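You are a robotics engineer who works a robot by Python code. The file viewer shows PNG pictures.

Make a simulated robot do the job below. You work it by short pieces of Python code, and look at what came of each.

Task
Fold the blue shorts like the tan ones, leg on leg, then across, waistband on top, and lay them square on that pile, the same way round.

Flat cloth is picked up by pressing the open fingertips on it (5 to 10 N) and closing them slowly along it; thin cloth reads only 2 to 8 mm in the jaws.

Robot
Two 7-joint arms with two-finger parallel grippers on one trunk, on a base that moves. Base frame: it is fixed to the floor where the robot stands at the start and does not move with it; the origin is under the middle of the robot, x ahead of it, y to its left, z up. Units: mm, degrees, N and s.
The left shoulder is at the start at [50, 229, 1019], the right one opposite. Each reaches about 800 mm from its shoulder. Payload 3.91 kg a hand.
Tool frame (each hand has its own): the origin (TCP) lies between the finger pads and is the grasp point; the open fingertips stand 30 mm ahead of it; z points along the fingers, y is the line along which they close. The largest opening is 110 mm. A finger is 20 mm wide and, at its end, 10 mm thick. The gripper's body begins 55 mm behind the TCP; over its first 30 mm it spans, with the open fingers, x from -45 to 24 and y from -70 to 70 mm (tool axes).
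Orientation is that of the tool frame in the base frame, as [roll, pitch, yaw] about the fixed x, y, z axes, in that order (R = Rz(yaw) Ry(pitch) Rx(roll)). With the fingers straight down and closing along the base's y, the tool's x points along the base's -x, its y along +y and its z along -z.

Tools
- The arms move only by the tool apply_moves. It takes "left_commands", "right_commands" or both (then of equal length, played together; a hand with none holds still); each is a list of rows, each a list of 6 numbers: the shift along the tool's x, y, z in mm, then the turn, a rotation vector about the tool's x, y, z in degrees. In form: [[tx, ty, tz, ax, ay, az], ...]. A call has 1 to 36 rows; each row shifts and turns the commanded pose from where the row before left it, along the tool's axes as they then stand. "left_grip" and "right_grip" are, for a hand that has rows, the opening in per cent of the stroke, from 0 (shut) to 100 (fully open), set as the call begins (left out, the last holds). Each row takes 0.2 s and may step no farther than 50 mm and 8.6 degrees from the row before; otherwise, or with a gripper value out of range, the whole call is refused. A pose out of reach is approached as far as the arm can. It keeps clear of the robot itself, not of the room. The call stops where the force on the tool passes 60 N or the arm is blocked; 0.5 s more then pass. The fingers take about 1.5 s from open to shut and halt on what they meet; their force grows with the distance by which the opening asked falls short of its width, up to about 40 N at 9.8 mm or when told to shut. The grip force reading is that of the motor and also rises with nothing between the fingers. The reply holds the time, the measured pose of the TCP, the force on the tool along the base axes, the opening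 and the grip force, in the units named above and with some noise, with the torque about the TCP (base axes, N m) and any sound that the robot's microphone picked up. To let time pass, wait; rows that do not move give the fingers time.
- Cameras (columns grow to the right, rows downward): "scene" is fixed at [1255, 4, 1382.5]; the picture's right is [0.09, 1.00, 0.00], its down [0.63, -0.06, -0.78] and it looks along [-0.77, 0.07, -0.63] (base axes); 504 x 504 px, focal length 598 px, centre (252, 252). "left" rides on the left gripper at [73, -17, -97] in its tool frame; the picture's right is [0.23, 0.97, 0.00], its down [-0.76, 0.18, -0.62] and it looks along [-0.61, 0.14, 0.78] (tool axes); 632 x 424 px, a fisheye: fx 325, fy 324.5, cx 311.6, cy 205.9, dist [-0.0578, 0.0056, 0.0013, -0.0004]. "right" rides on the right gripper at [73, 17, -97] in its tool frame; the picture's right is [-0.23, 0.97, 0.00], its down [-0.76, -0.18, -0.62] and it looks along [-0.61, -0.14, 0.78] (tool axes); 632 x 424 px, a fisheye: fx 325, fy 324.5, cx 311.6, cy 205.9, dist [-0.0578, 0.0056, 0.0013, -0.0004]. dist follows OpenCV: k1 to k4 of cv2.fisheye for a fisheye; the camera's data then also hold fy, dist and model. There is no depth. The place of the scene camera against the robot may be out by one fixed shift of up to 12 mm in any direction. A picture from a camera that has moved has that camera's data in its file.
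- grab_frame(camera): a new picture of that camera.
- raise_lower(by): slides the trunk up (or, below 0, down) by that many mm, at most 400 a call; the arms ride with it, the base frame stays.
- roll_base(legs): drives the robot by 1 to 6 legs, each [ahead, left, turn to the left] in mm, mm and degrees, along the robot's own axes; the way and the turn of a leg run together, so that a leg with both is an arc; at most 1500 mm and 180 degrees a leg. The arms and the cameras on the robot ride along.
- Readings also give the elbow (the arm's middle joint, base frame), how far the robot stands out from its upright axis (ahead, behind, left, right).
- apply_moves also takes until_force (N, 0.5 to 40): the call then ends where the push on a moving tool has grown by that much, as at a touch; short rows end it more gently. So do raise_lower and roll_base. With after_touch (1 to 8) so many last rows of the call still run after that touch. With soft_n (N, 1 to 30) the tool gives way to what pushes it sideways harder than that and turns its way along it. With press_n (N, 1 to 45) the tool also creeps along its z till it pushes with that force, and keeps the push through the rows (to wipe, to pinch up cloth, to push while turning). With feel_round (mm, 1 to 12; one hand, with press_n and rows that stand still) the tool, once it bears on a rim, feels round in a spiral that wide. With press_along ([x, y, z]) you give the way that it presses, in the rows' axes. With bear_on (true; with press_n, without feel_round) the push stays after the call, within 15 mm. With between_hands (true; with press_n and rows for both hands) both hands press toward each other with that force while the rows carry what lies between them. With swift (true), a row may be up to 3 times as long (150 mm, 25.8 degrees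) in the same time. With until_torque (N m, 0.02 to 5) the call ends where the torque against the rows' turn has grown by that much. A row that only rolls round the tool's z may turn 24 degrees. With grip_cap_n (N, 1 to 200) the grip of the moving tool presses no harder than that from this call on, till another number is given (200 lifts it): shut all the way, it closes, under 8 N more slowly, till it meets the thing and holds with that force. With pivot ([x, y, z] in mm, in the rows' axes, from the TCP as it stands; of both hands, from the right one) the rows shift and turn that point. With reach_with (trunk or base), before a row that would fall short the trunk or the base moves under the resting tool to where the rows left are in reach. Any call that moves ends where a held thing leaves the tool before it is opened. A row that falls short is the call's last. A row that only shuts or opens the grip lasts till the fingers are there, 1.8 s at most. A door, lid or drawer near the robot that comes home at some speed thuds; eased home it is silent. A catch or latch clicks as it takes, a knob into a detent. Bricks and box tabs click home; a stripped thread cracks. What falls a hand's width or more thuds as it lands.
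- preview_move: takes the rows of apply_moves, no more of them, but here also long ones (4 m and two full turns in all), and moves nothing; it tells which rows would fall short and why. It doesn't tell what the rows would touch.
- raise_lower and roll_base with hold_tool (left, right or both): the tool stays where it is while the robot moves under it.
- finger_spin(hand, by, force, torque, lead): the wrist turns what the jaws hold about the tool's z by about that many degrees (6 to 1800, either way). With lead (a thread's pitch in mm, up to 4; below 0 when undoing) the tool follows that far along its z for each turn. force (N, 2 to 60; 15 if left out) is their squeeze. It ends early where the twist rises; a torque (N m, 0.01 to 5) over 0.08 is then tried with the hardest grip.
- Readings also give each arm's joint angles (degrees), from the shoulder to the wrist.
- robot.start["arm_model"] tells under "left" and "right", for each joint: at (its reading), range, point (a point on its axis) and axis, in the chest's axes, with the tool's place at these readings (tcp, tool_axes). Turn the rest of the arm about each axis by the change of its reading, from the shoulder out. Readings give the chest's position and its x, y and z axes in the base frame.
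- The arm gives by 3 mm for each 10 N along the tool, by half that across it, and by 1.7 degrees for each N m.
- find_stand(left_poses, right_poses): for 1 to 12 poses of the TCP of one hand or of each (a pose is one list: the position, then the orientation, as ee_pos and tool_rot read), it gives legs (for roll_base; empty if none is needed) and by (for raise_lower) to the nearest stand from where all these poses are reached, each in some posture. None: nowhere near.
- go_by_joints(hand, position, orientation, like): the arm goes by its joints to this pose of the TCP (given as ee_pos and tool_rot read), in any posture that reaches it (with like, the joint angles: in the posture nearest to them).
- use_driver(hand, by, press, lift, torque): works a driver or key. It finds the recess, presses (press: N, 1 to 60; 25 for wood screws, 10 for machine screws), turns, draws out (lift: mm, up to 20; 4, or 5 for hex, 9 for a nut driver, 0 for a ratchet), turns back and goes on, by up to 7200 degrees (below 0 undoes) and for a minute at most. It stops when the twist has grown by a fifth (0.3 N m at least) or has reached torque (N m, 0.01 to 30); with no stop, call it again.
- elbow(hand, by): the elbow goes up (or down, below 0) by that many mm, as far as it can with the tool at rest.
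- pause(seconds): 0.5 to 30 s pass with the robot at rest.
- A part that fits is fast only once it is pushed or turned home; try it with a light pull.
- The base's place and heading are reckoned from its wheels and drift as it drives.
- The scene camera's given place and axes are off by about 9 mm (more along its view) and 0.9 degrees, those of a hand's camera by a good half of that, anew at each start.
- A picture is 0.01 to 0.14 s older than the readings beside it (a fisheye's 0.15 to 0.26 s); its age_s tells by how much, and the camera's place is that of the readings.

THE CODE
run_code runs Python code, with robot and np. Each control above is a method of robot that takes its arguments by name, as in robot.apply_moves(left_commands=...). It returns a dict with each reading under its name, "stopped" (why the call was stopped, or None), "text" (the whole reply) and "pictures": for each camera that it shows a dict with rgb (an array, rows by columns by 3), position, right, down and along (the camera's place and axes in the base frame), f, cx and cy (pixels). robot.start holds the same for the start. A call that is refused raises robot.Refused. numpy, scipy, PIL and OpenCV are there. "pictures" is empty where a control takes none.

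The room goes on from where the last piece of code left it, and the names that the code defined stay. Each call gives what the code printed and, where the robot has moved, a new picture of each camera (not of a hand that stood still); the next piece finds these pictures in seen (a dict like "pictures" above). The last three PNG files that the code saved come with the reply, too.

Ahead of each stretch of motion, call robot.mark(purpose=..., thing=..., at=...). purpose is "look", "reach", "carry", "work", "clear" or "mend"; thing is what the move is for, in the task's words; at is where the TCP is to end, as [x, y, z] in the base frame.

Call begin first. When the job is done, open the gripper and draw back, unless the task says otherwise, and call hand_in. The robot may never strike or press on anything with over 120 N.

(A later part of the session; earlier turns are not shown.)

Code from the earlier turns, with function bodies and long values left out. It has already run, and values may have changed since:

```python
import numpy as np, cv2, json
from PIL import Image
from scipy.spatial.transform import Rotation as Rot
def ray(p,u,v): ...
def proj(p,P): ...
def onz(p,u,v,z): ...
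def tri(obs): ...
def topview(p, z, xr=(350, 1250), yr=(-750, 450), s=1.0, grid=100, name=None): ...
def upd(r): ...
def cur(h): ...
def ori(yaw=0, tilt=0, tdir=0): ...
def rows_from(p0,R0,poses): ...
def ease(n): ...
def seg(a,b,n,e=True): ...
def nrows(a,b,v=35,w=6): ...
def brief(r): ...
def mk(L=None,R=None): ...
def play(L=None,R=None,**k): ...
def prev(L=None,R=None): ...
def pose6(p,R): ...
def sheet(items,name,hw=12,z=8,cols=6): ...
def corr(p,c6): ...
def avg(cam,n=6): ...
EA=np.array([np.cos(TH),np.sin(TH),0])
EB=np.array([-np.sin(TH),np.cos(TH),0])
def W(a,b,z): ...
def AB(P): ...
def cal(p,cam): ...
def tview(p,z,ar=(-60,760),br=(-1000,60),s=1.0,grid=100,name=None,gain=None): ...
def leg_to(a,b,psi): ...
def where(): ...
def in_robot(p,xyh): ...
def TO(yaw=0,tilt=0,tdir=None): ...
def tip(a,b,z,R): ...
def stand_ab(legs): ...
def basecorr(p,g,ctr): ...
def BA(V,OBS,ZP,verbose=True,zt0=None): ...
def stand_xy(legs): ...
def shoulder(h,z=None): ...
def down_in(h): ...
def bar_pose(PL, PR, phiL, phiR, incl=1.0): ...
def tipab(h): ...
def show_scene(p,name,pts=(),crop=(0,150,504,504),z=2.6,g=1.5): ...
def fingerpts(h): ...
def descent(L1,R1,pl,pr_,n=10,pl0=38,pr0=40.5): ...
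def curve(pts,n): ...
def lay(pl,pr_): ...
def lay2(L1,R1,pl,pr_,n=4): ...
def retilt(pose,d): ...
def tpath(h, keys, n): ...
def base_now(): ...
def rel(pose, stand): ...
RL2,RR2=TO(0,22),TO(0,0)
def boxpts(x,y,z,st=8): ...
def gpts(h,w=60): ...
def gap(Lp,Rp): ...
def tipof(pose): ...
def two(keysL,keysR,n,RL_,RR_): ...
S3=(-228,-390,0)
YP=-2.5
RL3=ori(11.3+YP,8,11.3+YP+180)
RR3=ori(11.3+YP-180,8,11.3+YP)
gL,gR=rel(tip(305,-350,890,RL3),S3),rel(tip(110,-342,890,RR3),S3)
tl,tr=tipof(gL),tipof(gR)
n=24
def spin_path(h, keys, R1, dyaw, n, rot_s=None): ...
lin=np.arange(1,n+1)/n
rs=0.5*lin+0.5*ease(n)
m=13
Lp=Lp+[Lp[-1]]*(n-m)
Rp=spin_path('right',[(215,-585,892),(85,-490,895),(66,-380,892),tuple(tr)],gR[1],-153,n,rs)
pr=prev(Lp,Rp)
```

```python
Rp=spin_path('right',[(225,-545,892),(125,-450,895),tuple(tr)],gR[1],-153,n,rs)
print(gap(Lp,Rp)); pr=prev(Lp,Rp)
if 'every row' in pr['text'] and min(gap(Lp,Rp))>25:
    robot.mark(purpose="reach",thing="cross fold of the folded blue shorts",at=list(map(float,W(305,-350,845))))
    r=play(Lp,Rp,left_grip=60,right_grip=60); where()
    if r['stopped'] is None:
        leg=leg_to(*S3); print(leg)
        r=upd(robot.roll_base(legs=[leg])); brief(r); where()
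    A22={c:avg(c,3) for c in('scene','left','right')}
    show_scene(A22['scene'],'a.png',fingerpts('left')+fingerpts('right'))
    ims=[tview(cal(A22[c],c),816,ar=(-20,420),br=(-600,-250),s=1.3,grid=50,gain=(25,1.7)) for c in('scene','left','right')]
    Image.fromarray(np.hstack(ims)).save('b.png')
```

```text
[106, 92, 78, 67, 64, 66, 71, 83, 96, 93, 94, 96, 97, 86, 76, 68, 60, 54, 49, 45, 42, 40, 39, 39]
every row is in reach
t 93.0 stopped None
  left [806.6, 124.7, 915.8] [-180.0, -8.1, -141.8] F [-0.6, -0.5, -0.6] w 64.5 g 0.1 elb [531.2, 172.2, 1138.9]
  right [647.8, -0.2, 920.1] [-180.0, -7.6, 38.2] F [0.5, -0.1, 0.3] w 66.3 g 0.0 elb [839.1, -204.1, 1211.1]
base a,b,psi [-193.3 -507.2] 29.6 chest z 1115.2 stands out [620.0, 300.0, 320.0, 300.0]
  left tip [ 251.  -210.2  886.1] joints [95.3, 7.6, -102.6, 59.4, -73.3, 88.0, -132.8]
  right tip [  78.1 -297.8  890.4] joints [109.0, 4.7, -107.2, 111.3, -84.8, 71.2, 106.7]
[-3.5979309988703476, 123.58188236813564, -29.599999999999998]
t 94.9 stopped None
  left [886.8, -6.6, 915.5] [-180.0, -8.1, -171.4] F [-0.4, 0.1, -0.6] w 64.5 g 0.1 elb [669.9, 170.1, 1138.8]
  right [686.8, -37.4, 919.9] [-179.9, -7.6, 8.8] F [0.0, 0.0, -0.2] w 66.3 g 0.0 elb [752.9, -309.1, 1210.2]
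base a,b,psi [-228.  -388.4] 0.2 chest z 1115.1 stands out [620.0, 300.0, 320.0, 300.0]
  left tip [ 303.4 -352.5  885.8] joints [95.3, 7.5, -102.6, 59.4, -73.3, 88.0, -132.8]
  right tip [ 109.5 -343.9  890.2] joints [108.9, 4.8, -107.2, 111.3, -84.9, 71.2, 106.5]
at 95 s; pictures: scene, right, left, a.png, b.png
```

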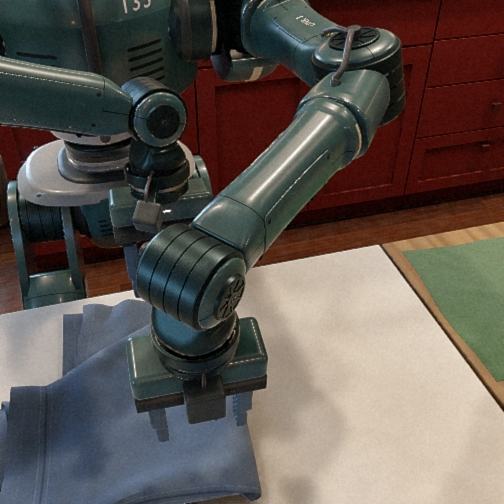

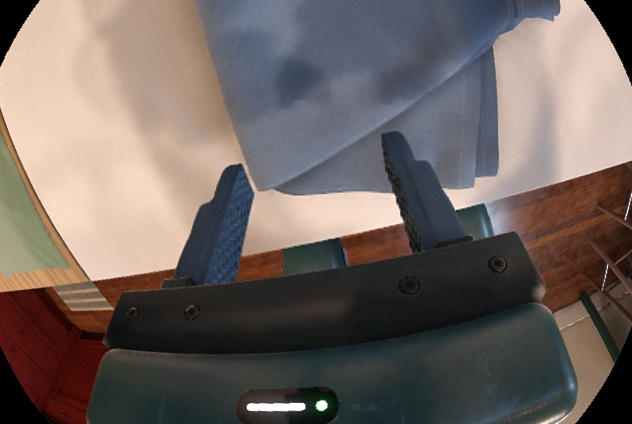

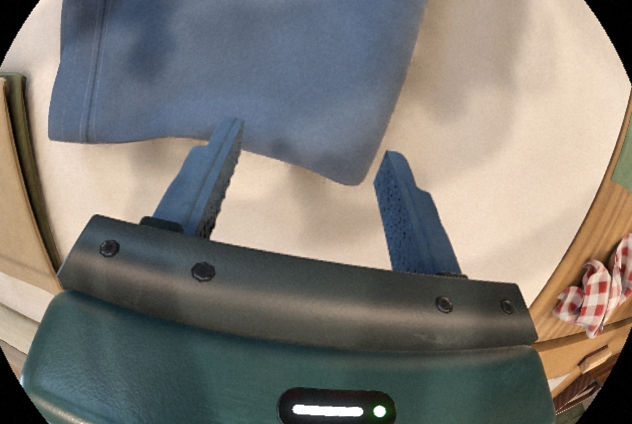

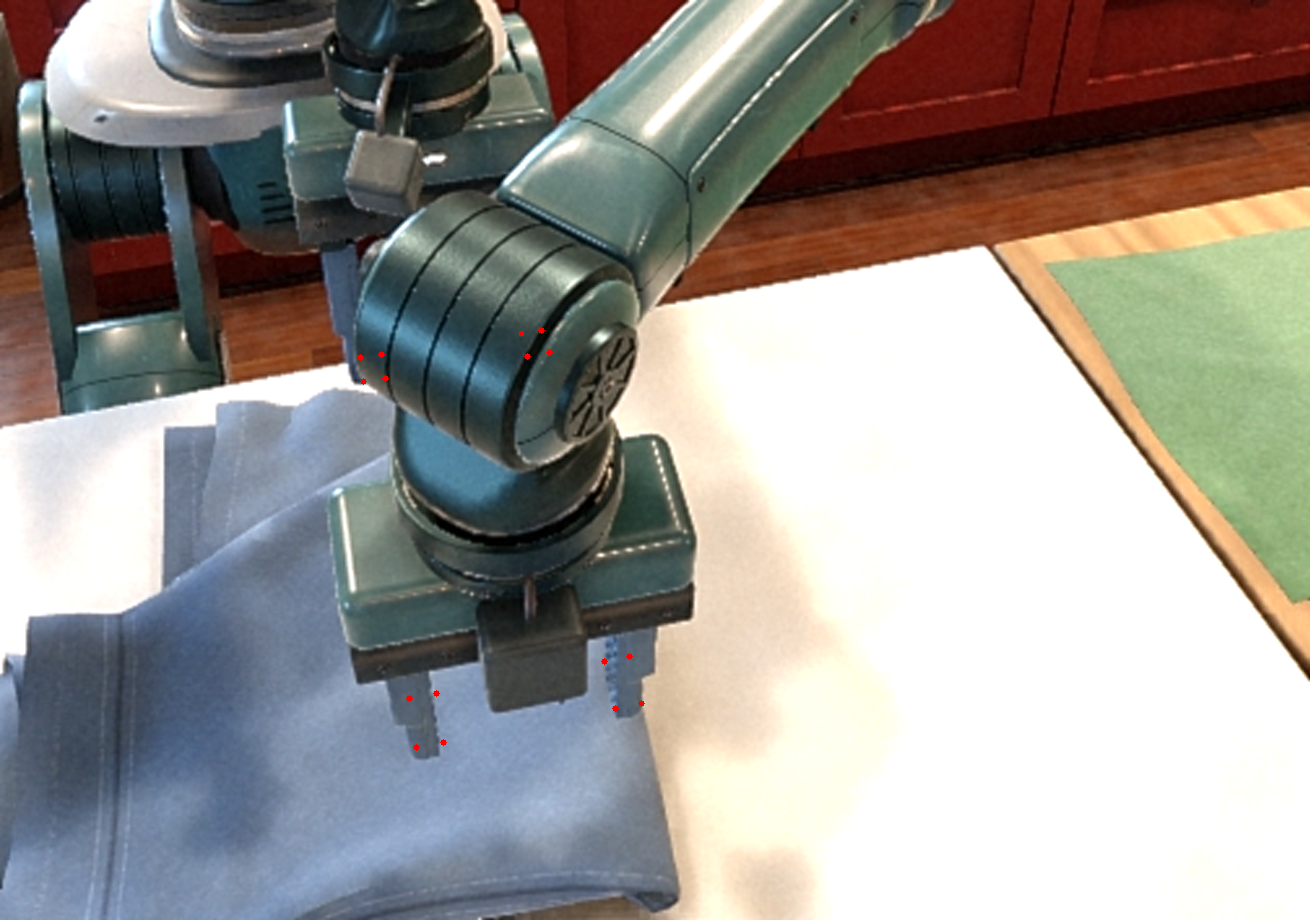

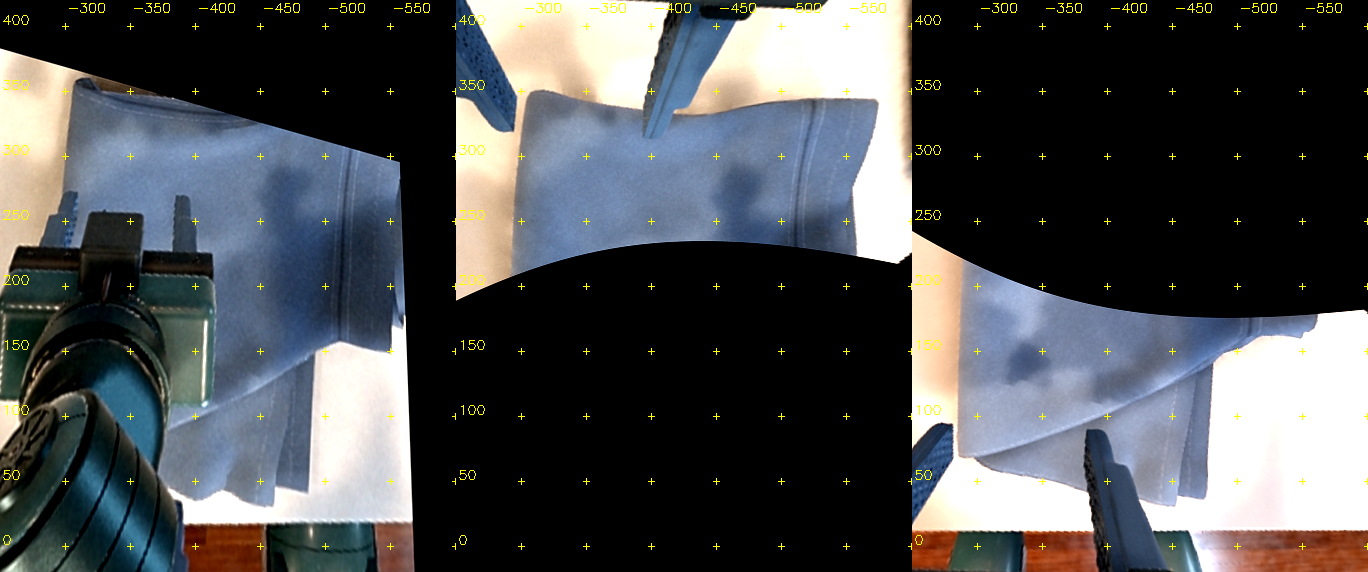

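```python
Lp=seg(cur('left'),tip(304,-348,825,RL3),4); Rp=seg(cur('right'),tip(112,-337,825,RR3),4)
print(gap(Lp,Rp)); pr=prev(Lp,Rp)
if 'every row' in pr['text']:
    robot.mark(purpose="reach",thing="cross fold of the folded blue shorts",at=list(map(float,W(304,-348,845))))
    r=play(Lp,Rp)
    pa=(down_in('left')+down_in('right')); pa/=np.linalg.norm(pa); print(pa,down_in('left'),down_in('right'))
    r=upd(robot.apply_moves(left_commands=[[0]*6]*8,right_commands=[[0]*6]*8,press_n=9,press_along=list(map(float,pa)))); brief(r); where()
    A23={c:avg(c,2) for c in('scene','left','right')}
    ims=[tview(cal(A23[c],c),814,ar=(-20,420),br=(-600,-250),s=1.3,grid=50,gain=(25,1.7)) for c in('scene','left','right')]
    Image.fromarray(np.hstack(ims)).save('b.png')
```

```text
[37, 37, 36, 36]
every row is in reach
t 96.2 stopped None
  left [886.1, -2.3, 855.1] [-180.0, -8.2, -171.4] F [-0.3, -0.5, -0.4] w 64.5 g 0.1 elb [670.9, 169.1, 1106.9]
  right [687.5, -30.0, 854.7] [179.8, -8.0, 8.8] F [0.1, -0.1, 0.6] w 66.3 g 0.1 elb [758.0, -286.9, 1172.9]
[-0.14090144 -0.00172835  0.99002212] [-1.42628934e-01  1.19695920e-16  9.89776231e-01] [-0.1391731  -0.00345668  0.99026204]
t 97.9 stopped None
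  left [886.4, -3.0, 845.6] [179.6, -8.0, -171.3] F [-1.0, -1.6, 8.6] w 64.2 g 0.0 elb [672.2, 164.9, 1101.0]
  right [687.4, -30.2, 842.7] [-179.7, -8.2, 8.6] F [0.6, -2.2, 9.0] w 66.0 g 0.1 elb [758.9, -285.1, 1165.0]
base a,b,psi [-228.2 -388.2] 0.2 chest z 1115.3 stands out [620.0, 300.0, 320.0, 300.0]
  left tip [ 303.8 -348.7  815.9] joints [88.4, 6.6, -105.1, 56.7, -77.2, 82.2, -134.2]
  right tip [ 111.8 -336.8  813. ] joints [100.8, 0.5, -115.1, 107.8, -95.3, 65.5, 110.6]
at 98 s; pictures: scene, right, left, b.png
```

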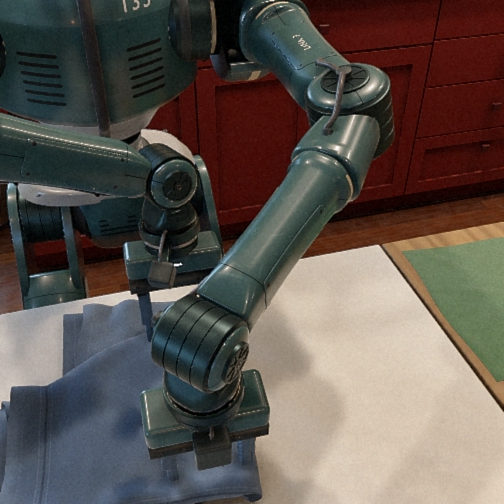

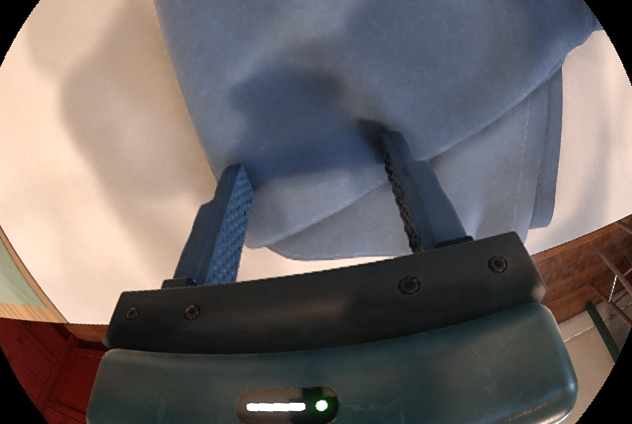

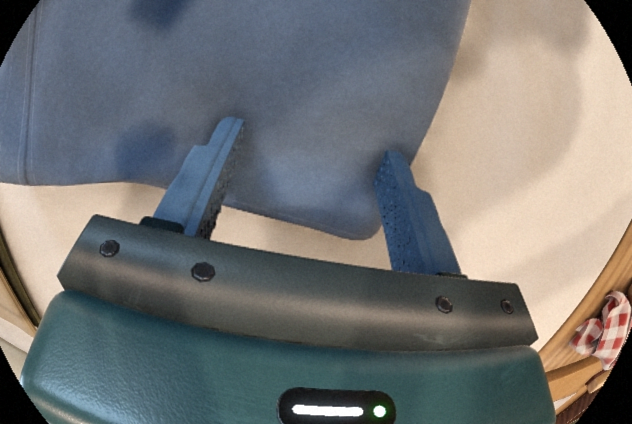

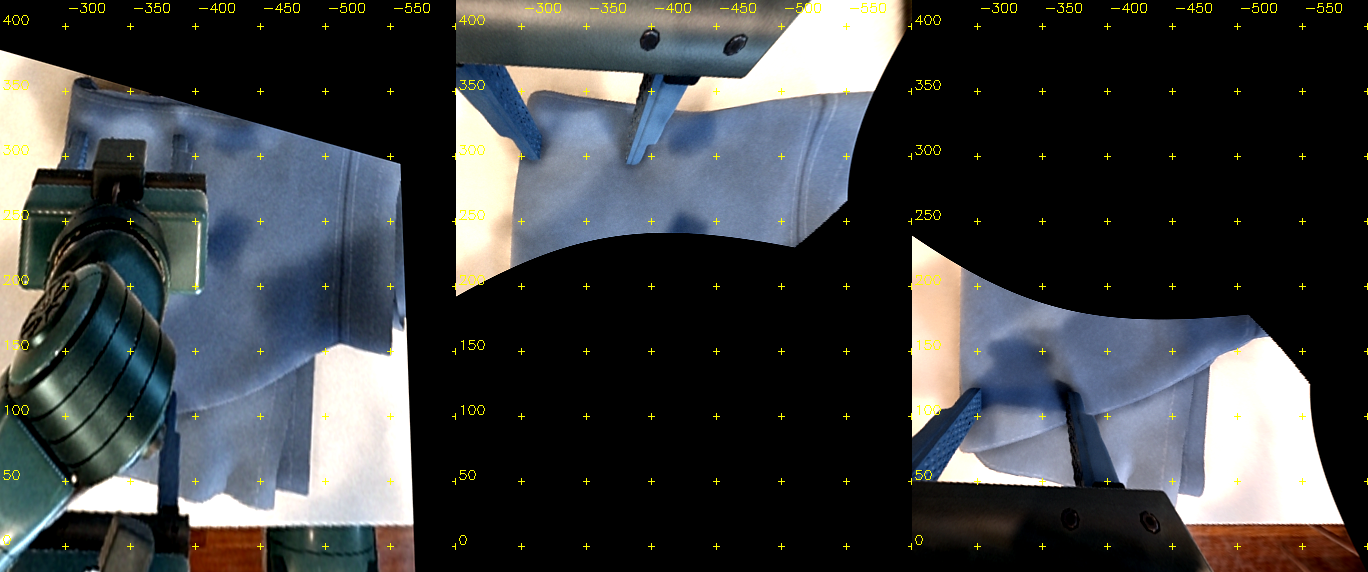

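```python
rl=[[0,-22/13,0,0,0,0]]*13; rr=[[0,22/13,0,0,0,0]]*13
r=upd(robot.apply_moves(left_commands=rl,right_commands=rr,left_grip=0,right_grip=0,press_n=9,press_along=list(map(float,pa)),grip_cap_n=7.5)); brief(r); where()
r=upd(robot.apply_moves(left_commands=[[0]*6]*4,right_commands=[[0]*6]*4,left_grip=0,right_grip=0,grip_cap_n=35)); brief(r); where()
A24={c:avg(c,2) for c in('scene','left','right')}
Image.fromarray(np.hstack([cv2.resize(np.clip(A24[c]['rgb'][40:280,190:430].astype(float)*1.5,0,255).astype(np.uint8),None,fx=2.8,fy=2.8,interpolation=cv2.INTER_CUBIC) for c in('left','right')])).save('a.png')
ims=[tview(cal(A24[c],c),814,ar=(-20,420),br=(-600,-250),s=1.3,grid=50,gain=(25,1.7)) for c in('scene','left','right')]
Image.fromarray(np.hstack(ims)).save('b.png')
```

```text
t 101.2 stopped None
  left [889.1, -23.2, 844.3] [179.8, -7.8, -171.1] F [-1.7, 2.0, 9.3] w 25.7 g 5.6 elb [676.2, 148.1, 1098.0]
  right [691.5, -50.1, 841.5] [-179.4, -8.2, 8.7] F [1.2, 2.0, 10.7] w 26.4 g 4.5 elb [763.0, -305.1, 1167.1]
base a,b,psi [-228.1 -388.2] 0.2 chest z 1115.3 stands out [610.0, 300.0, 300.0, 300.0]
  left tip [ 302.6 -369.2  814.6] joints [87.8, 3.3, -104.7, 54.1, -77.3, 82.2, -133.3]
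  right tip [ 111.9 -357.   811.8] joints [101.2, 4.2, -116.2, 111.5, -97.0, 64.5, 110.7]
t 102.3 stopped None
  left [889.1, -23.6, 845.2] [179.6, -7.8, -171.0] F [-1.7, 2.1, 11.6] w 12.7 g 31.1 elb [675.9, 147.0, 1098.9]
  right [691.5, -51.4, 842.7] [179.8, -8.5, 8.6] F [2.2, -1.8, 14.0] w 13.0 g 33.5 elb [762.0, -303.0, 1168.0]
base a,b,psi [-228.1 -388.2] 0.2 chest z 1115.3 stands out [610.0, 300.0, 300.0, 300.0]
  left tip [ 302.5 -369.5  815.5] joints [87.9, 3.2, -104.7, 53.9, -77.2, 82.5, -133.3]
  right tip [ 111.8 -358.7  813. ] joints [101.5, 3.9, -116.2, 111.4, -96.7, 65.3, 110.9]
at 103 s; pictures: scene, right, left, a.png, b.png
```

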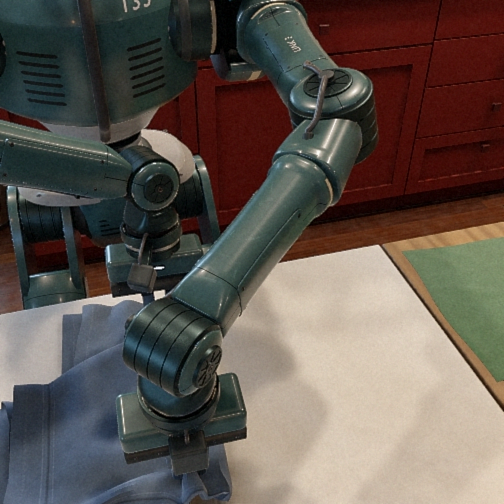

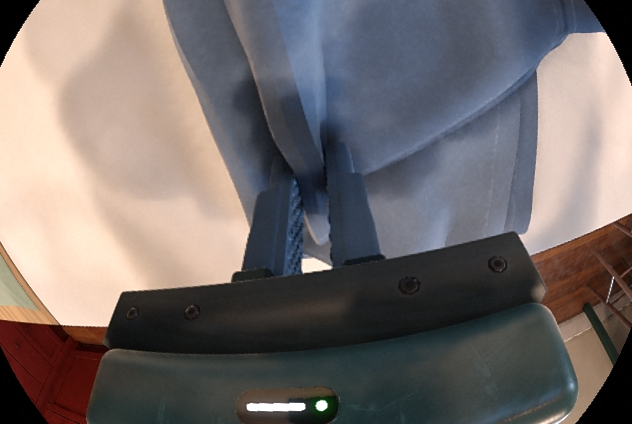

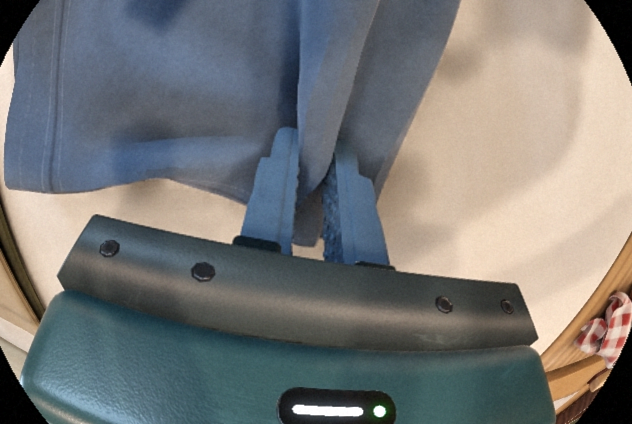

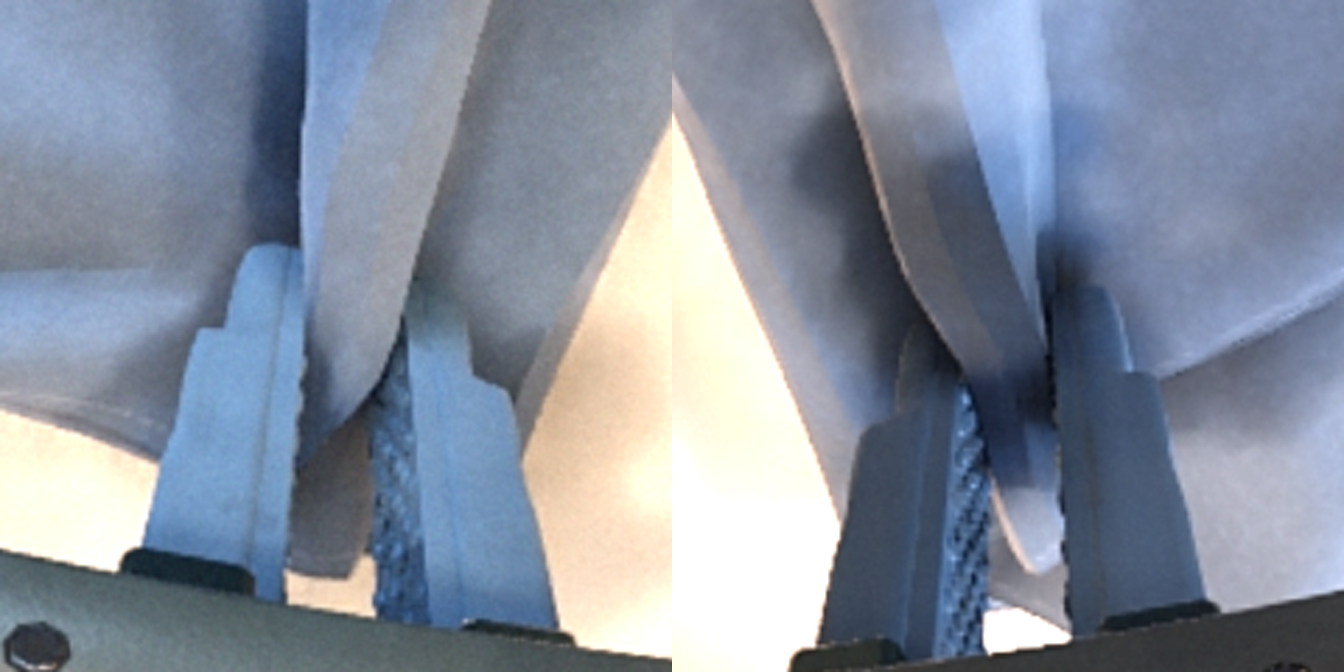

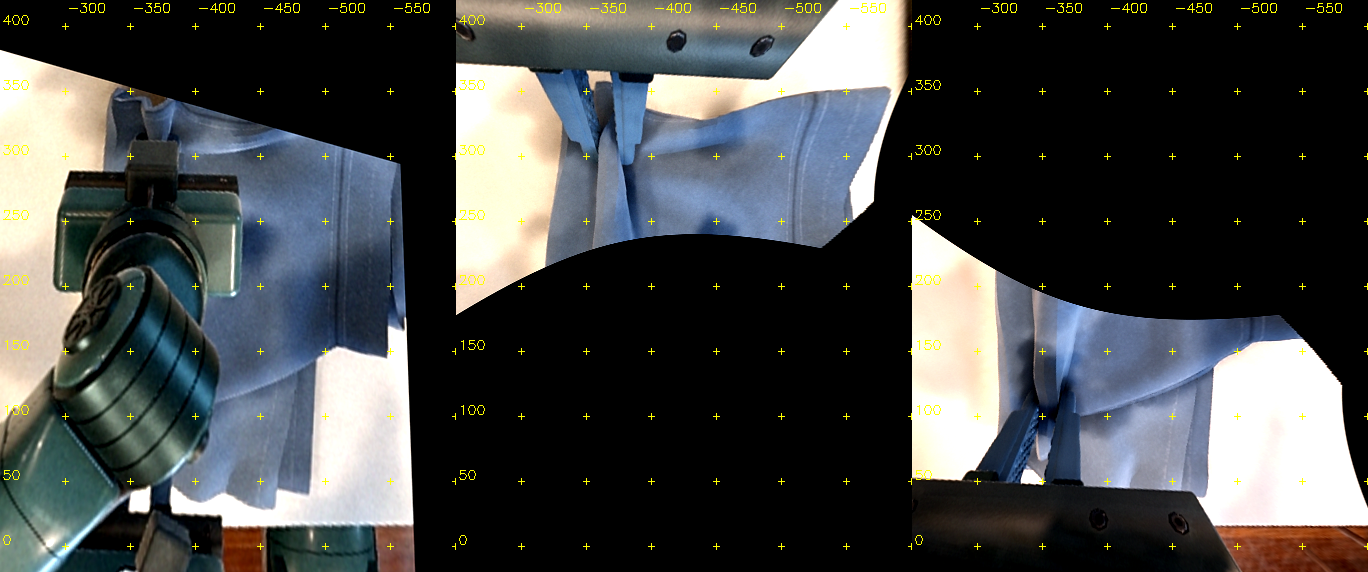

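```python
HL,HR=cur('left'),cur('right')
tL,tR=HL[0]+HL[1].apply([0,0,30]),HR[0]+HR[1].apply([0,0,30])
tL[2]=tR[2]=(tL[2]+tR[2])/2
MID=(tL+tR)/2; dvec=AB(tL)-AB(tR); LINE0=np.degrees(np.arctan2(dvec[1],dvec[0])); print(AB(MID),LINE0,np.linalg.norm(dvec))
UAX=(tL-tR)/np.linalg.norm(tL-tR)
RLh,RRh=ori(11.3+YP,8,11.3+YP+180),ori(11.3+YP-180,8,11.3+YP)
def held(a,b,z,line,tilt=0):
    # both hands as one body: mid point of the tips, heading of the line right->left, lean toward the waistband side
    Q=Rot.from_euler('z',line-LINE0,degrees=True)*Rot.from_rotvec(-UAX*np.radians(tilt))
    out=[]
    for t,R in((tL,RLh),(tR,RRh)):
        R2=Q*R; out.append((W(a,b,z)+Q.apply(t-MID)-R2.apply([0,0,30]),R2))
    return out
print('lean check',(held(200,-400,900,90,30)[0][1].apply([0,0,1])@EA).round(2))
def hpath(keys,n):
    c=curve(keys,n); P=[held(*q) for q in c]; return [p[0] for p in P],[p[1] for p in P]
m0=AB(MID)
Lp,Rp=hpath([[*m0,LINE0,0],[m0[0],m0[1]-12,860,LINE0,0],[m0[0]+5,m0[1]-55,960,LINE0,0],[m0[0]+22,m0[1]-75,1066,LINE0+6,0]],11)
pr=prev(Lp,Rp)
if 'every row' in pr['text']:
    robot.mark(purpose="carry",thing="folded blue shorts onto the pile",at=list(map(float,W(353,-665,866))))
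    r=play(Lp,Rp); where()
    A25={c:avg(c,2) for c in('scene','left','right')}
    show_scene(A25['scene'],'a.png')
```

```text
[ 207.14800461 -364.08297927  814.25399698] -3.232374664617338 191.03660380880842
lean check 0.5
left hand would fall short: row 10, 11 (row 10: joint 2 at its end (1 is at the shoulder); short by 13.0 mm and 1.0 degrees; the last pose is in reach with the trunk moved by 50.0 mm; with reach_with the robot looks for a place from which the rows are in reach)
at 103 s; pictures: scene
```

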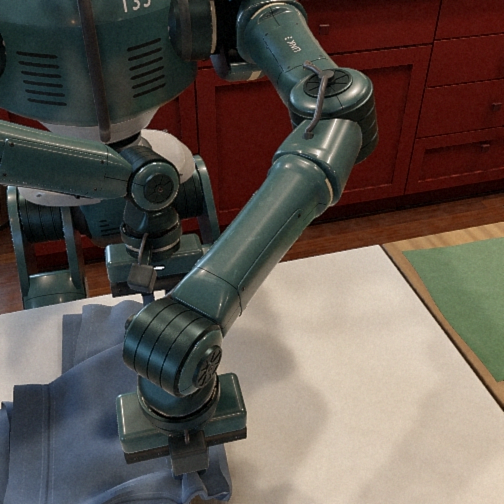

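```python
K1=[[*m0,LINE0,0],[m0[0],m0[1]-10,860,LINE0,0],[m0[0]-4,m0[1]-38,960,LINE0+2,0],[m0[0]-2,m0[1]-45,1066,LINE0+14,0]]
Lp,Rp=hpath(K1,11)
L2,R2=hpath([K1[-1],[235,-400,1072,50,0],[262,-392,1072,90,8]],14)
pr=prev(Lp+L2,Rp+R2)
if 'every row' in pr['text']:
    robot.mark(purpose="carry",thing="folded blue shorts onto the pile",at=list(map(float,W(353,-665,866))))
    r=play(Lp,Rp); where()
    A25={c:avg(c,2) for c in('scene','left','right')}
    show_scene(A25['scene'],'a.png')
```

```text
every row is in reach
t 105.4 stopped None
  left [890.5, -42.6, 1089.8] [-179.6, -8.5, -157.5] F [-1.0, -0.2, -2.2] w 9.0 g 28.7 elb [664.1, 120.1, 1214.0]
  right [707.3, -119.7, 1090.0] [-179.7, -7.7, 23.1] F [0.8, -0.4, -1.0] w 9.9 g 39.9 elb [721.1, -429.1, 1270.8]
base a,b,psi [-228.1 -388.2] 0.2 chest z 1114.2 stands out [610.0, 300.0, 300.0, 400.0]
  left tip [ 299.9 -389.8 1060.1] joints [109.0, -1.2, -93.1, 43.8, -66.6, 105.4, -121.1]
  right tip [ 113.4 -427.5 1060.3] joints [123.0, 26.0, -91.2, 115.4, -64.9, 87.5, 77.4]
at 106 s; pictures: scene, right, left, a.png
```

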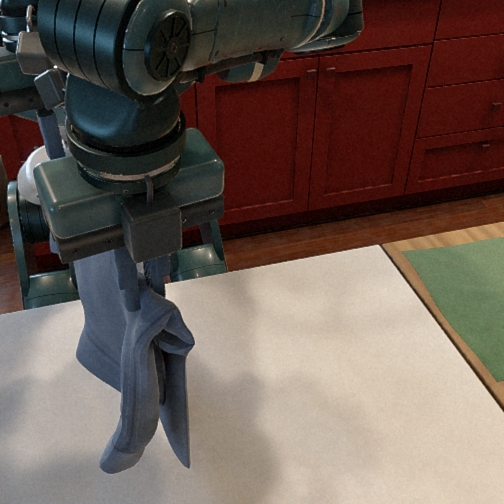

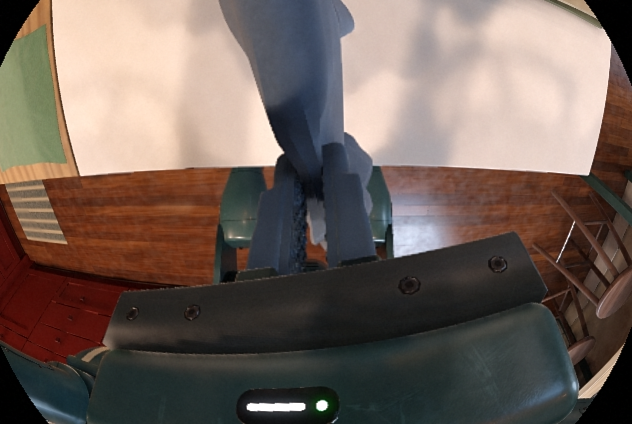

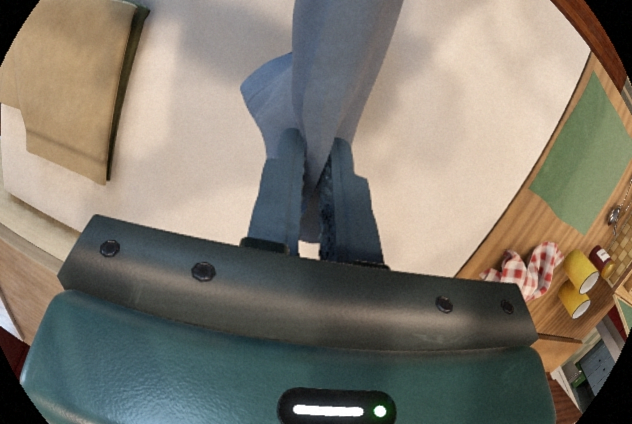

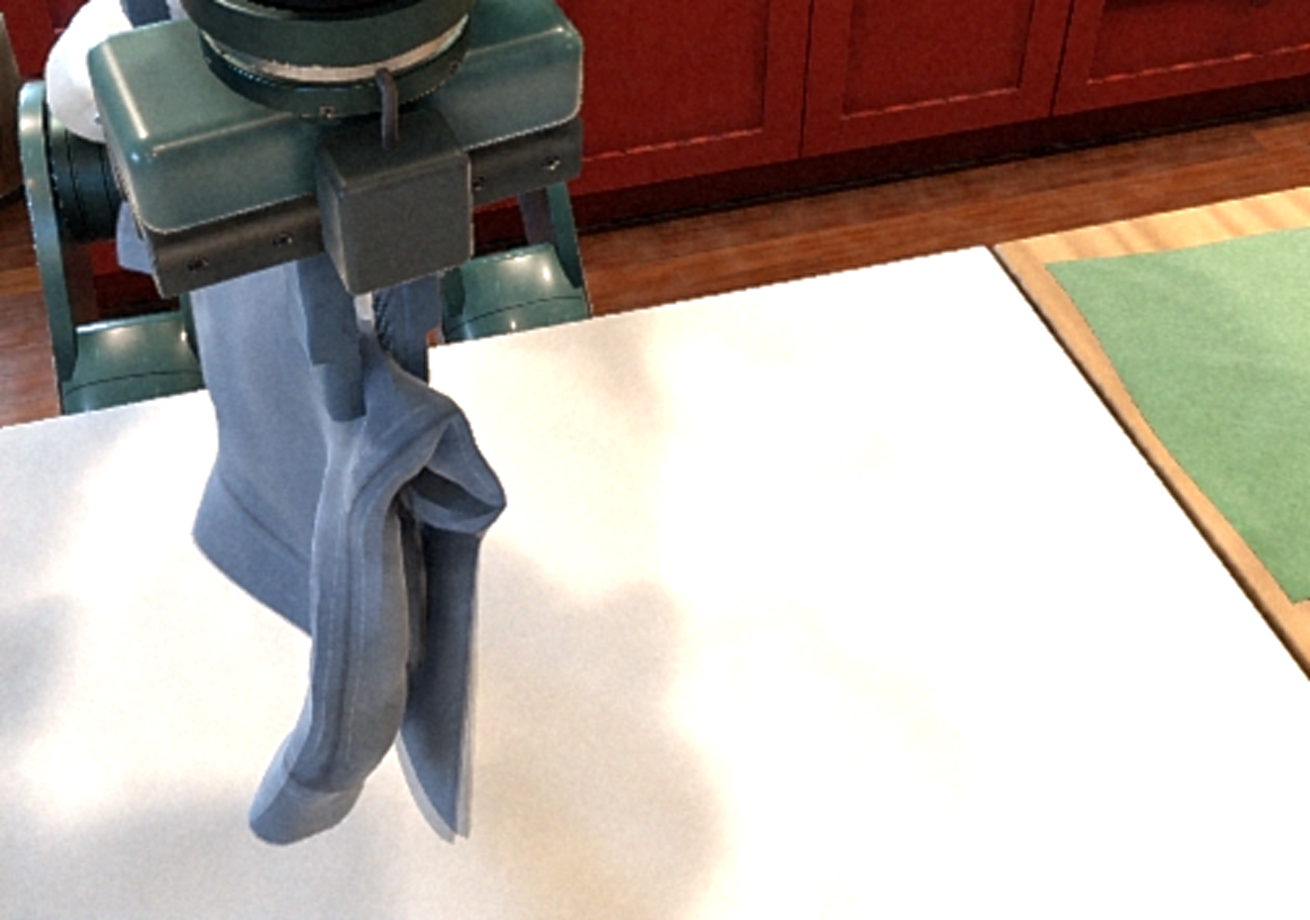

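```python
q=cal(A25['scene'],'s')
tl_,tr_=tipab('left'),tipab('right'); print(tl_,tr_)
for nm,uv,us in (('hem corner',(175,473),(-10,5,20)),('waist far',(104,473),(35,50)),('waist near',(74,356),(-140,-125)),('nose far',(194,343),(40,55))):
    o,d=ray(q,*uv); o=AB(o); d=np.array([d@EA,d@EB,d[2]]); e=(tl_-tr_)/np.linalg.norm(tl_-tr_)
    for u in us:
        t=(u-(o-tl_)@e)/(d@e); P=o+t*d; print(nm,u,P.round(),'below tips',round(tl_[2]-P[2]),'side',round((P-tl_)@np.array([e[1],-e[0],0])))
print(tri([(q,96.5,467),(cal(A25['left'],'l'),240,88)]))
show_scene(A25['scene'],'a.png',crop=(50,230,230,490),z=4.5,g=2.2)
Image.fromarray(np.hstack([cv2.resize(np.clip(A25[c]['rgb'][0:280,200:420].astype(float)*1.9,0,255).astype(np.uint8),None,fx=3,fy=3,interpolation=cv2.INTER_CUBIC) for c in('left','right')])).save('b.png')
```

```text
[ 299.91486354 -389.81422327 1060.13024715] [ 113.37032174 -427.47982422 1060.27091153]
hem corner -10 [ 288. -384.  780.] below tips 280 side -8
hem corner 5 [ 304. -385.  805.] below tips 255 side -4
hem corner 20 [ 319. -386.  831.] below tips 229 side 0
waist far 35 [ 347. -448.  904.] below tips 157 side 66
waist far 50 [ 362. -446.  927.] below tips 134 side 67
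waist near -140 [ 173. -470.  872.] below tips 189 side 53
waist near -125 [ 188. -468.  887.] below tips 173 side 54
nose far 40 [ 334. -359. 1029.] below tips 31 side -23
nose far 55 [ 350. -361. 1046.] below tips 14 side -18
(array([ 924.6, -101. ,  883. ]), [3.1, 3.1])
at 106 s; pictures: a.png, b.png
```

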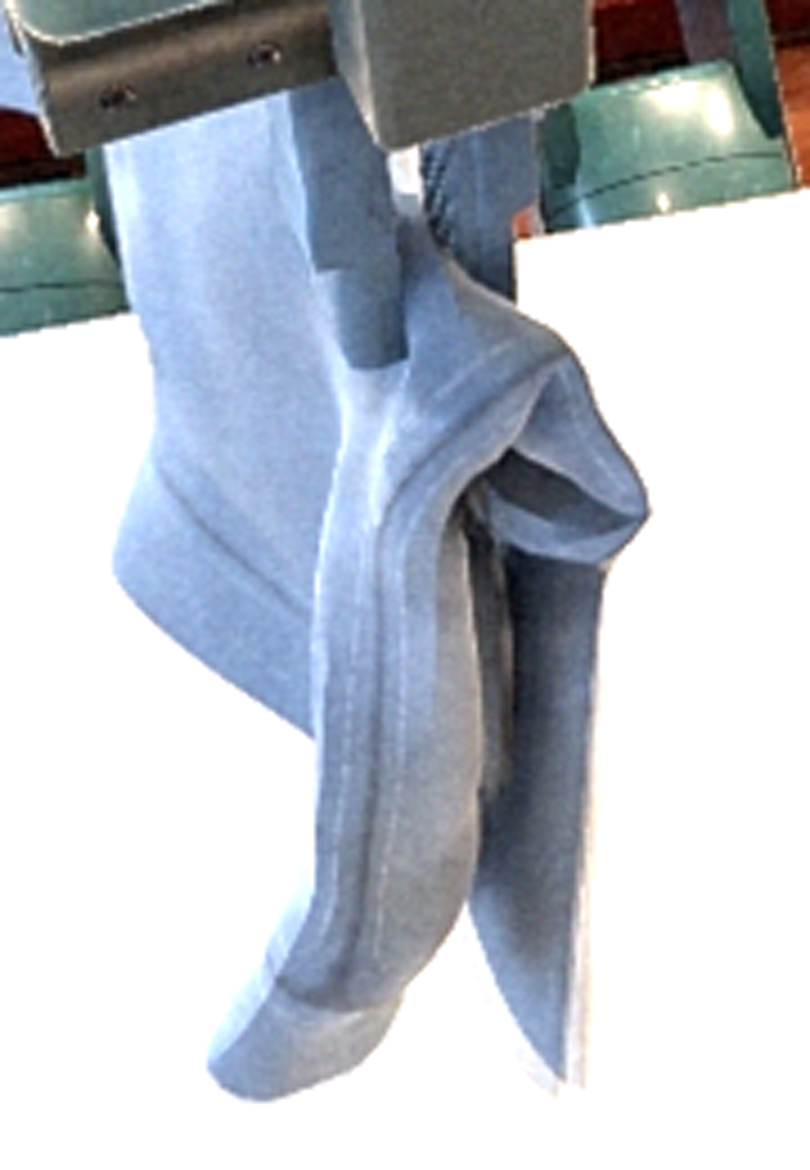

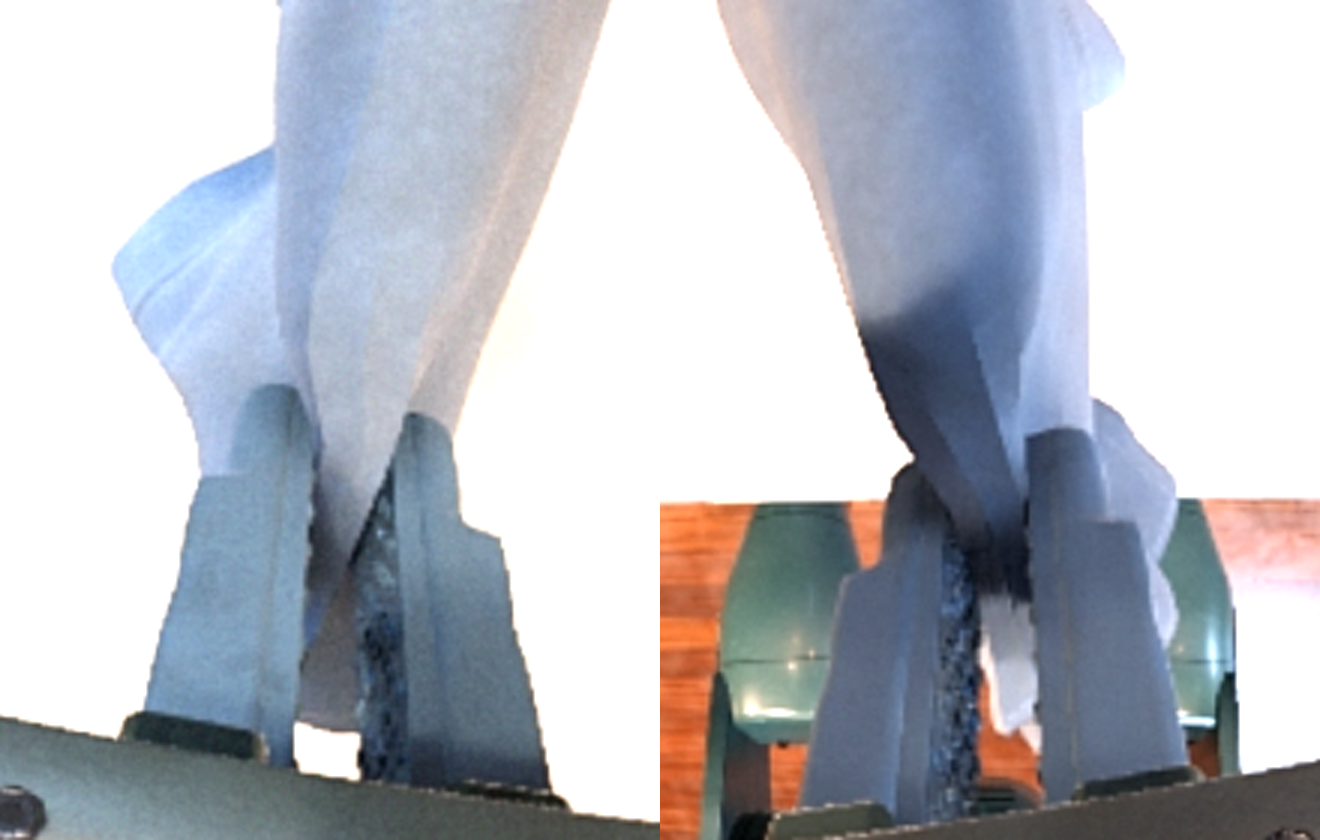

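```python
L2,R2=hpath([[*((tipab('left')+tipab('right'))/2),LINE0+14,0],[235,-400,1076,50,0],[262,-392,1080,90,8]],14)
pr=prev(L2,R2)
if 'every row' in pr['text']:
    r=play(L2,R2); where()
    A26={c:avg(c,3) for c in('scene','left','right')}
    show_scene(A26['scene'],'a.png',fingerpts('left')+fingerpts('right'),crop=(0,150,400,504),z=3,g=1.8)
```

```text
every row is in reach
t 111.2 stopped None
  left [826.4, 42.5, 1109.8] [-171.6, -8.0, -79.3] F [-0.2, -1.1, -1.5] w 7.8 g 31.7 elb [579.2, 268.9, 1258.9]
  right [865.2, -153.2, 1108.6] [172.2, -7.7, 103.0] F [0.2, 0.9, -0.6] w 9.3 g 39.4 elb [741.9, -453.0, 1210.9]
base a,b,psi [-228.1 -388.2] 0.2 chest z 1115.7 stands out [540.0, 300.0, 430.0, 440.0]
  left tip [ 262.4 -296.9 1080.4] joints [121.7, 29.7, -101.1, 89.7, -65.7, 84.1, -31.5]
  right tip [ 261.7 -488.1 1079.1] joints [110.0, 31.7, -85.0, 90.1, -75.4, 94.6, -30.1]
at 112 s; pictures: scene, right, left, a.png
```

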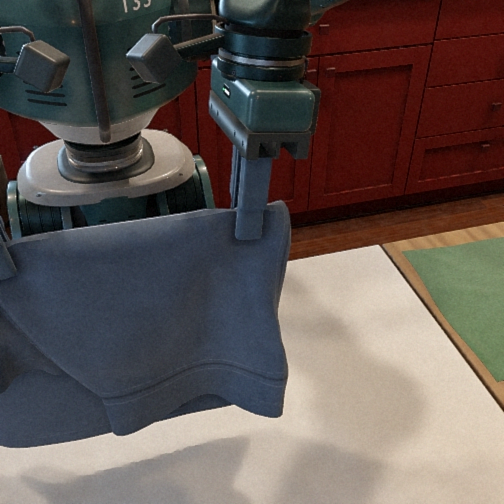

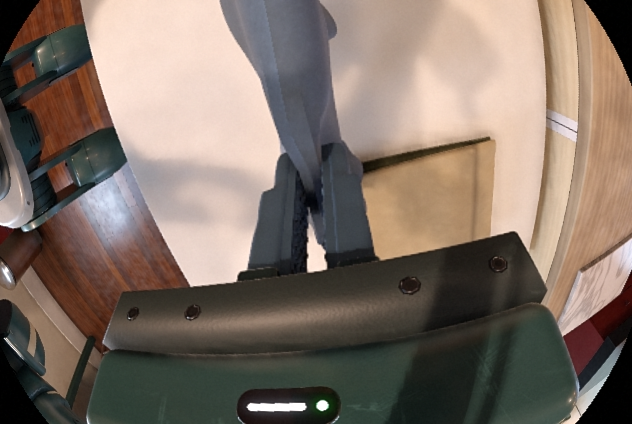

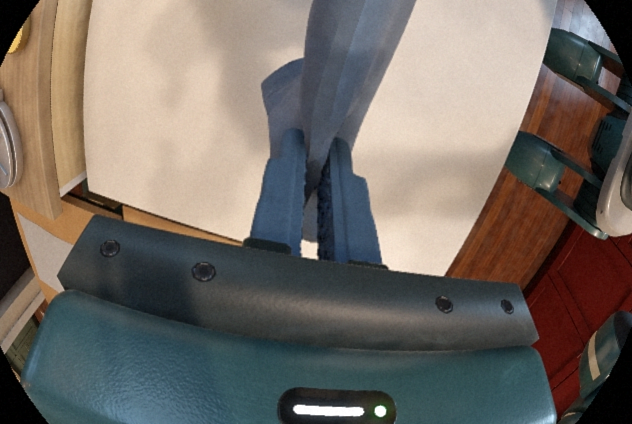

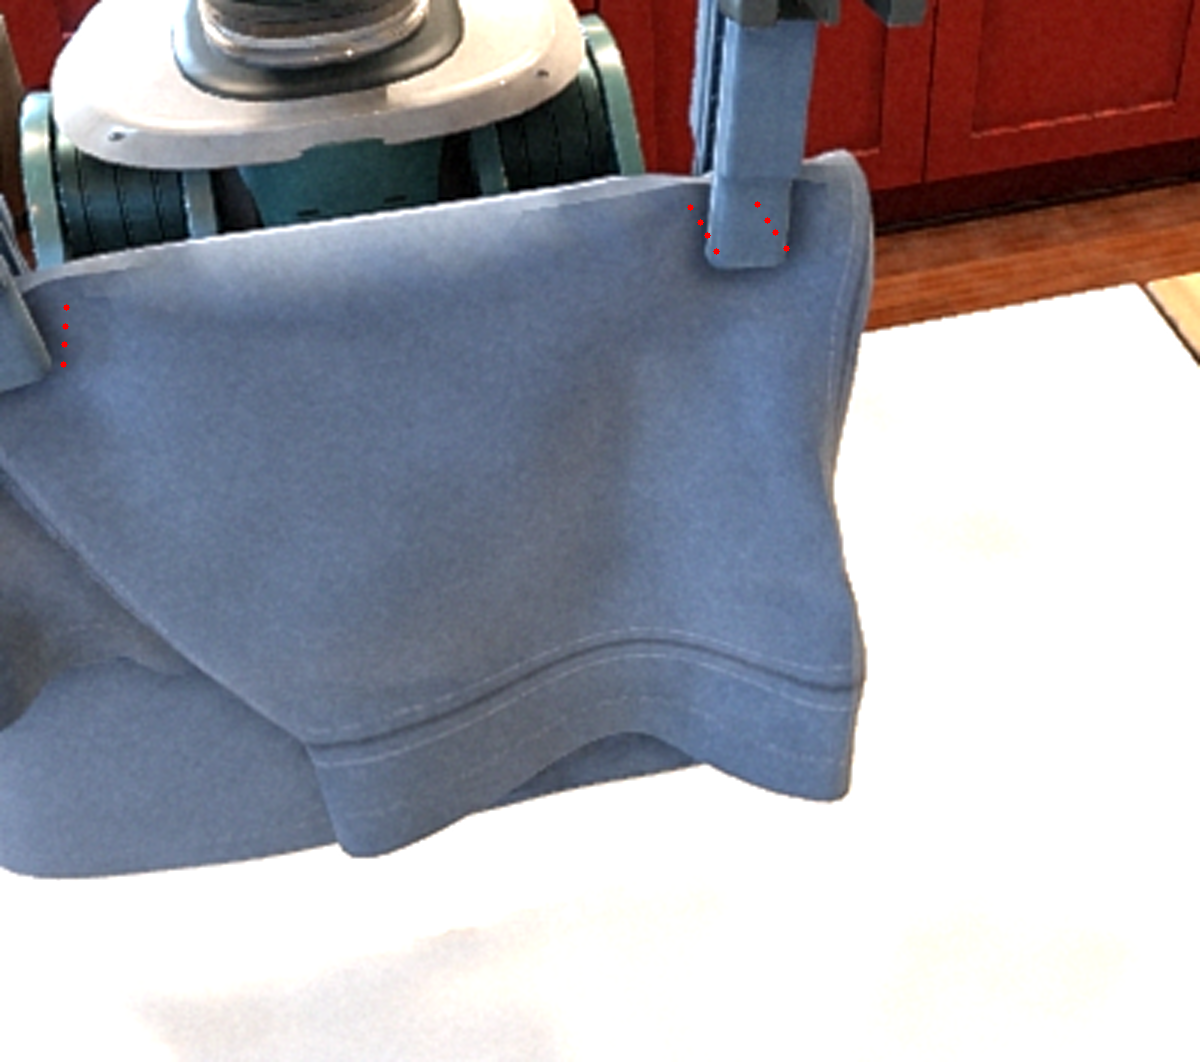

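```python
q=cal(A26['scene'],'s')
def ona(q,uv,a):
    o,d=ray(q,*uv); o=AB(o); d=np.array([d@EA,d@EB,d[2]]); return (o+d*(a-o[0])/d[0]).round()
print('left finger tip far edge',ona(q,(249,239),280),' right',ona(q,(8,276),280))
for nm,uv,As in (('outer hem R',(20,442),(235,250,265)),('outer hem mid',(112,431),(235,250,265)),('outer hem L',(232,405),(235,250,265)),('inner hem',(40,369),(255,270)),('inner hem corner',(2,390),(255,270,285)),
                 ('waist L',(282,416),(290,310,330)),('waist mid',(212,394),(260,275,290)),('waist R',(116,434),(280,300,320)),('ridge top',(130,222),(258,265)),('side',(290,220),(262,))):
    print(nm,[tuple(ona(q,uv,a)) for a in As])
print(AB(tri([(q,282,416),(cal(A26['left'],'l'),261,84)])[0]),tri([(q,282,416),(cal(A26['left'],'l'),261,84)])[1])
print(AB(tri([(q,116,434),(cal(A26['right'],'r'),336,28)])[0]),tri([(q,116,434),(cal(A26['right'],'r'),336,28)])[1])
tview(cal(A26['right'],'r'),824,ar=(230,620),br=(-800,-540),s=2,grid=50,name='b.png')
Image.fromarray(np.hstack([cv2.resize(np.clip(A26[c]['rgb'][0:280,200:420].astype(float)*1.6,0,255).astype(np.uint8),None,fx=3,fy=3,interpolation=cv2.INTER_CUBIC) for c in('left','right')])).save('a.png')
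```

```text
left finger tip far edge [ 280. -299. 1079.]  right [ 280. -487. 1083.]
outer hem R [(np.float64(235.0), np.float64(-537.0), np.float64(824.0)), (np.float64(250.0), np.float64(-532.0), np.float64(844.0)), (np.float64(265.0), np.float64(-528.0), np.float64(864.0))]
outer hem mid [(np.float64(235.0), np.float64(-443.0), np.float64(807.0)), (np.float64(250.0), np.float64(-442.0), np.float64(827.0)), (np.float64(265.0), np.float64(-440.0), np.float64(847.0))]
outer hem L [(np.float64(235.0), np.float64(-305.0), np.float64(803.0)), (np.float64(250.0), np.float64(-309.0), np.float64(824.0)), (np.float64(265.0), np.float64(-312.0), np.float64(844.0))]
inner hem [(np.float64(255.0), np.float64(-491.0), np.float64(950.0)), (np.float64(270.0), np.float64(-488.0), np.float64(966.0))]
inner hem corner [(np.float64(255.0), np.float64(-528.0), np.float64(932.0)), (np.float64(270.0), np.float64(-524.0), np.float64(949.0)), (np.float64(285.0), np.float64(-519.0), np.float64(966.0))]
waist L [(np.float64(290.0), np.float64(-264.0), np.float64(840.0)), (np.float64(310.0), np.float64(-271.0), np.float64(869.0)), (np.float64(330.0), np.float64(-279.0), np.float64(899.0))]
waist mid [(np.float64(260.0), np.float64(-333.0), np.float64(864.0)), (np.float64(275.0), np.float64(-336.0), np.float64(884.0)), (np.float64(290.0), np.float64(-338.0), np.float64(903.0))]
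waist R [(np.float64(280.0), np.float64(-436.0), np.float64(862.0)), (np.float64(300.0), np.float64(-435.0), np.float64(889.0)), (np.float64(320.0), np.float64(-433.0), np.float64(917.0))]
ridge top [(np.float64(258.0), np.float64(-391.0), np.float64(1099.0)), (np.float64(265.0), np.float64(-391.0), np.float64(1104.0))]
side [(np.float64(262.0), np.float64(-257.0), np.float64(1078.0))]
[ 333.17204985 -283.68307175  903.2       ] [3.2, 3.2]
[ 313.86015744 -428.81236173  908.9       ] [4.7, 4.7]
at 112 s; pictures: b.png, a.png
```

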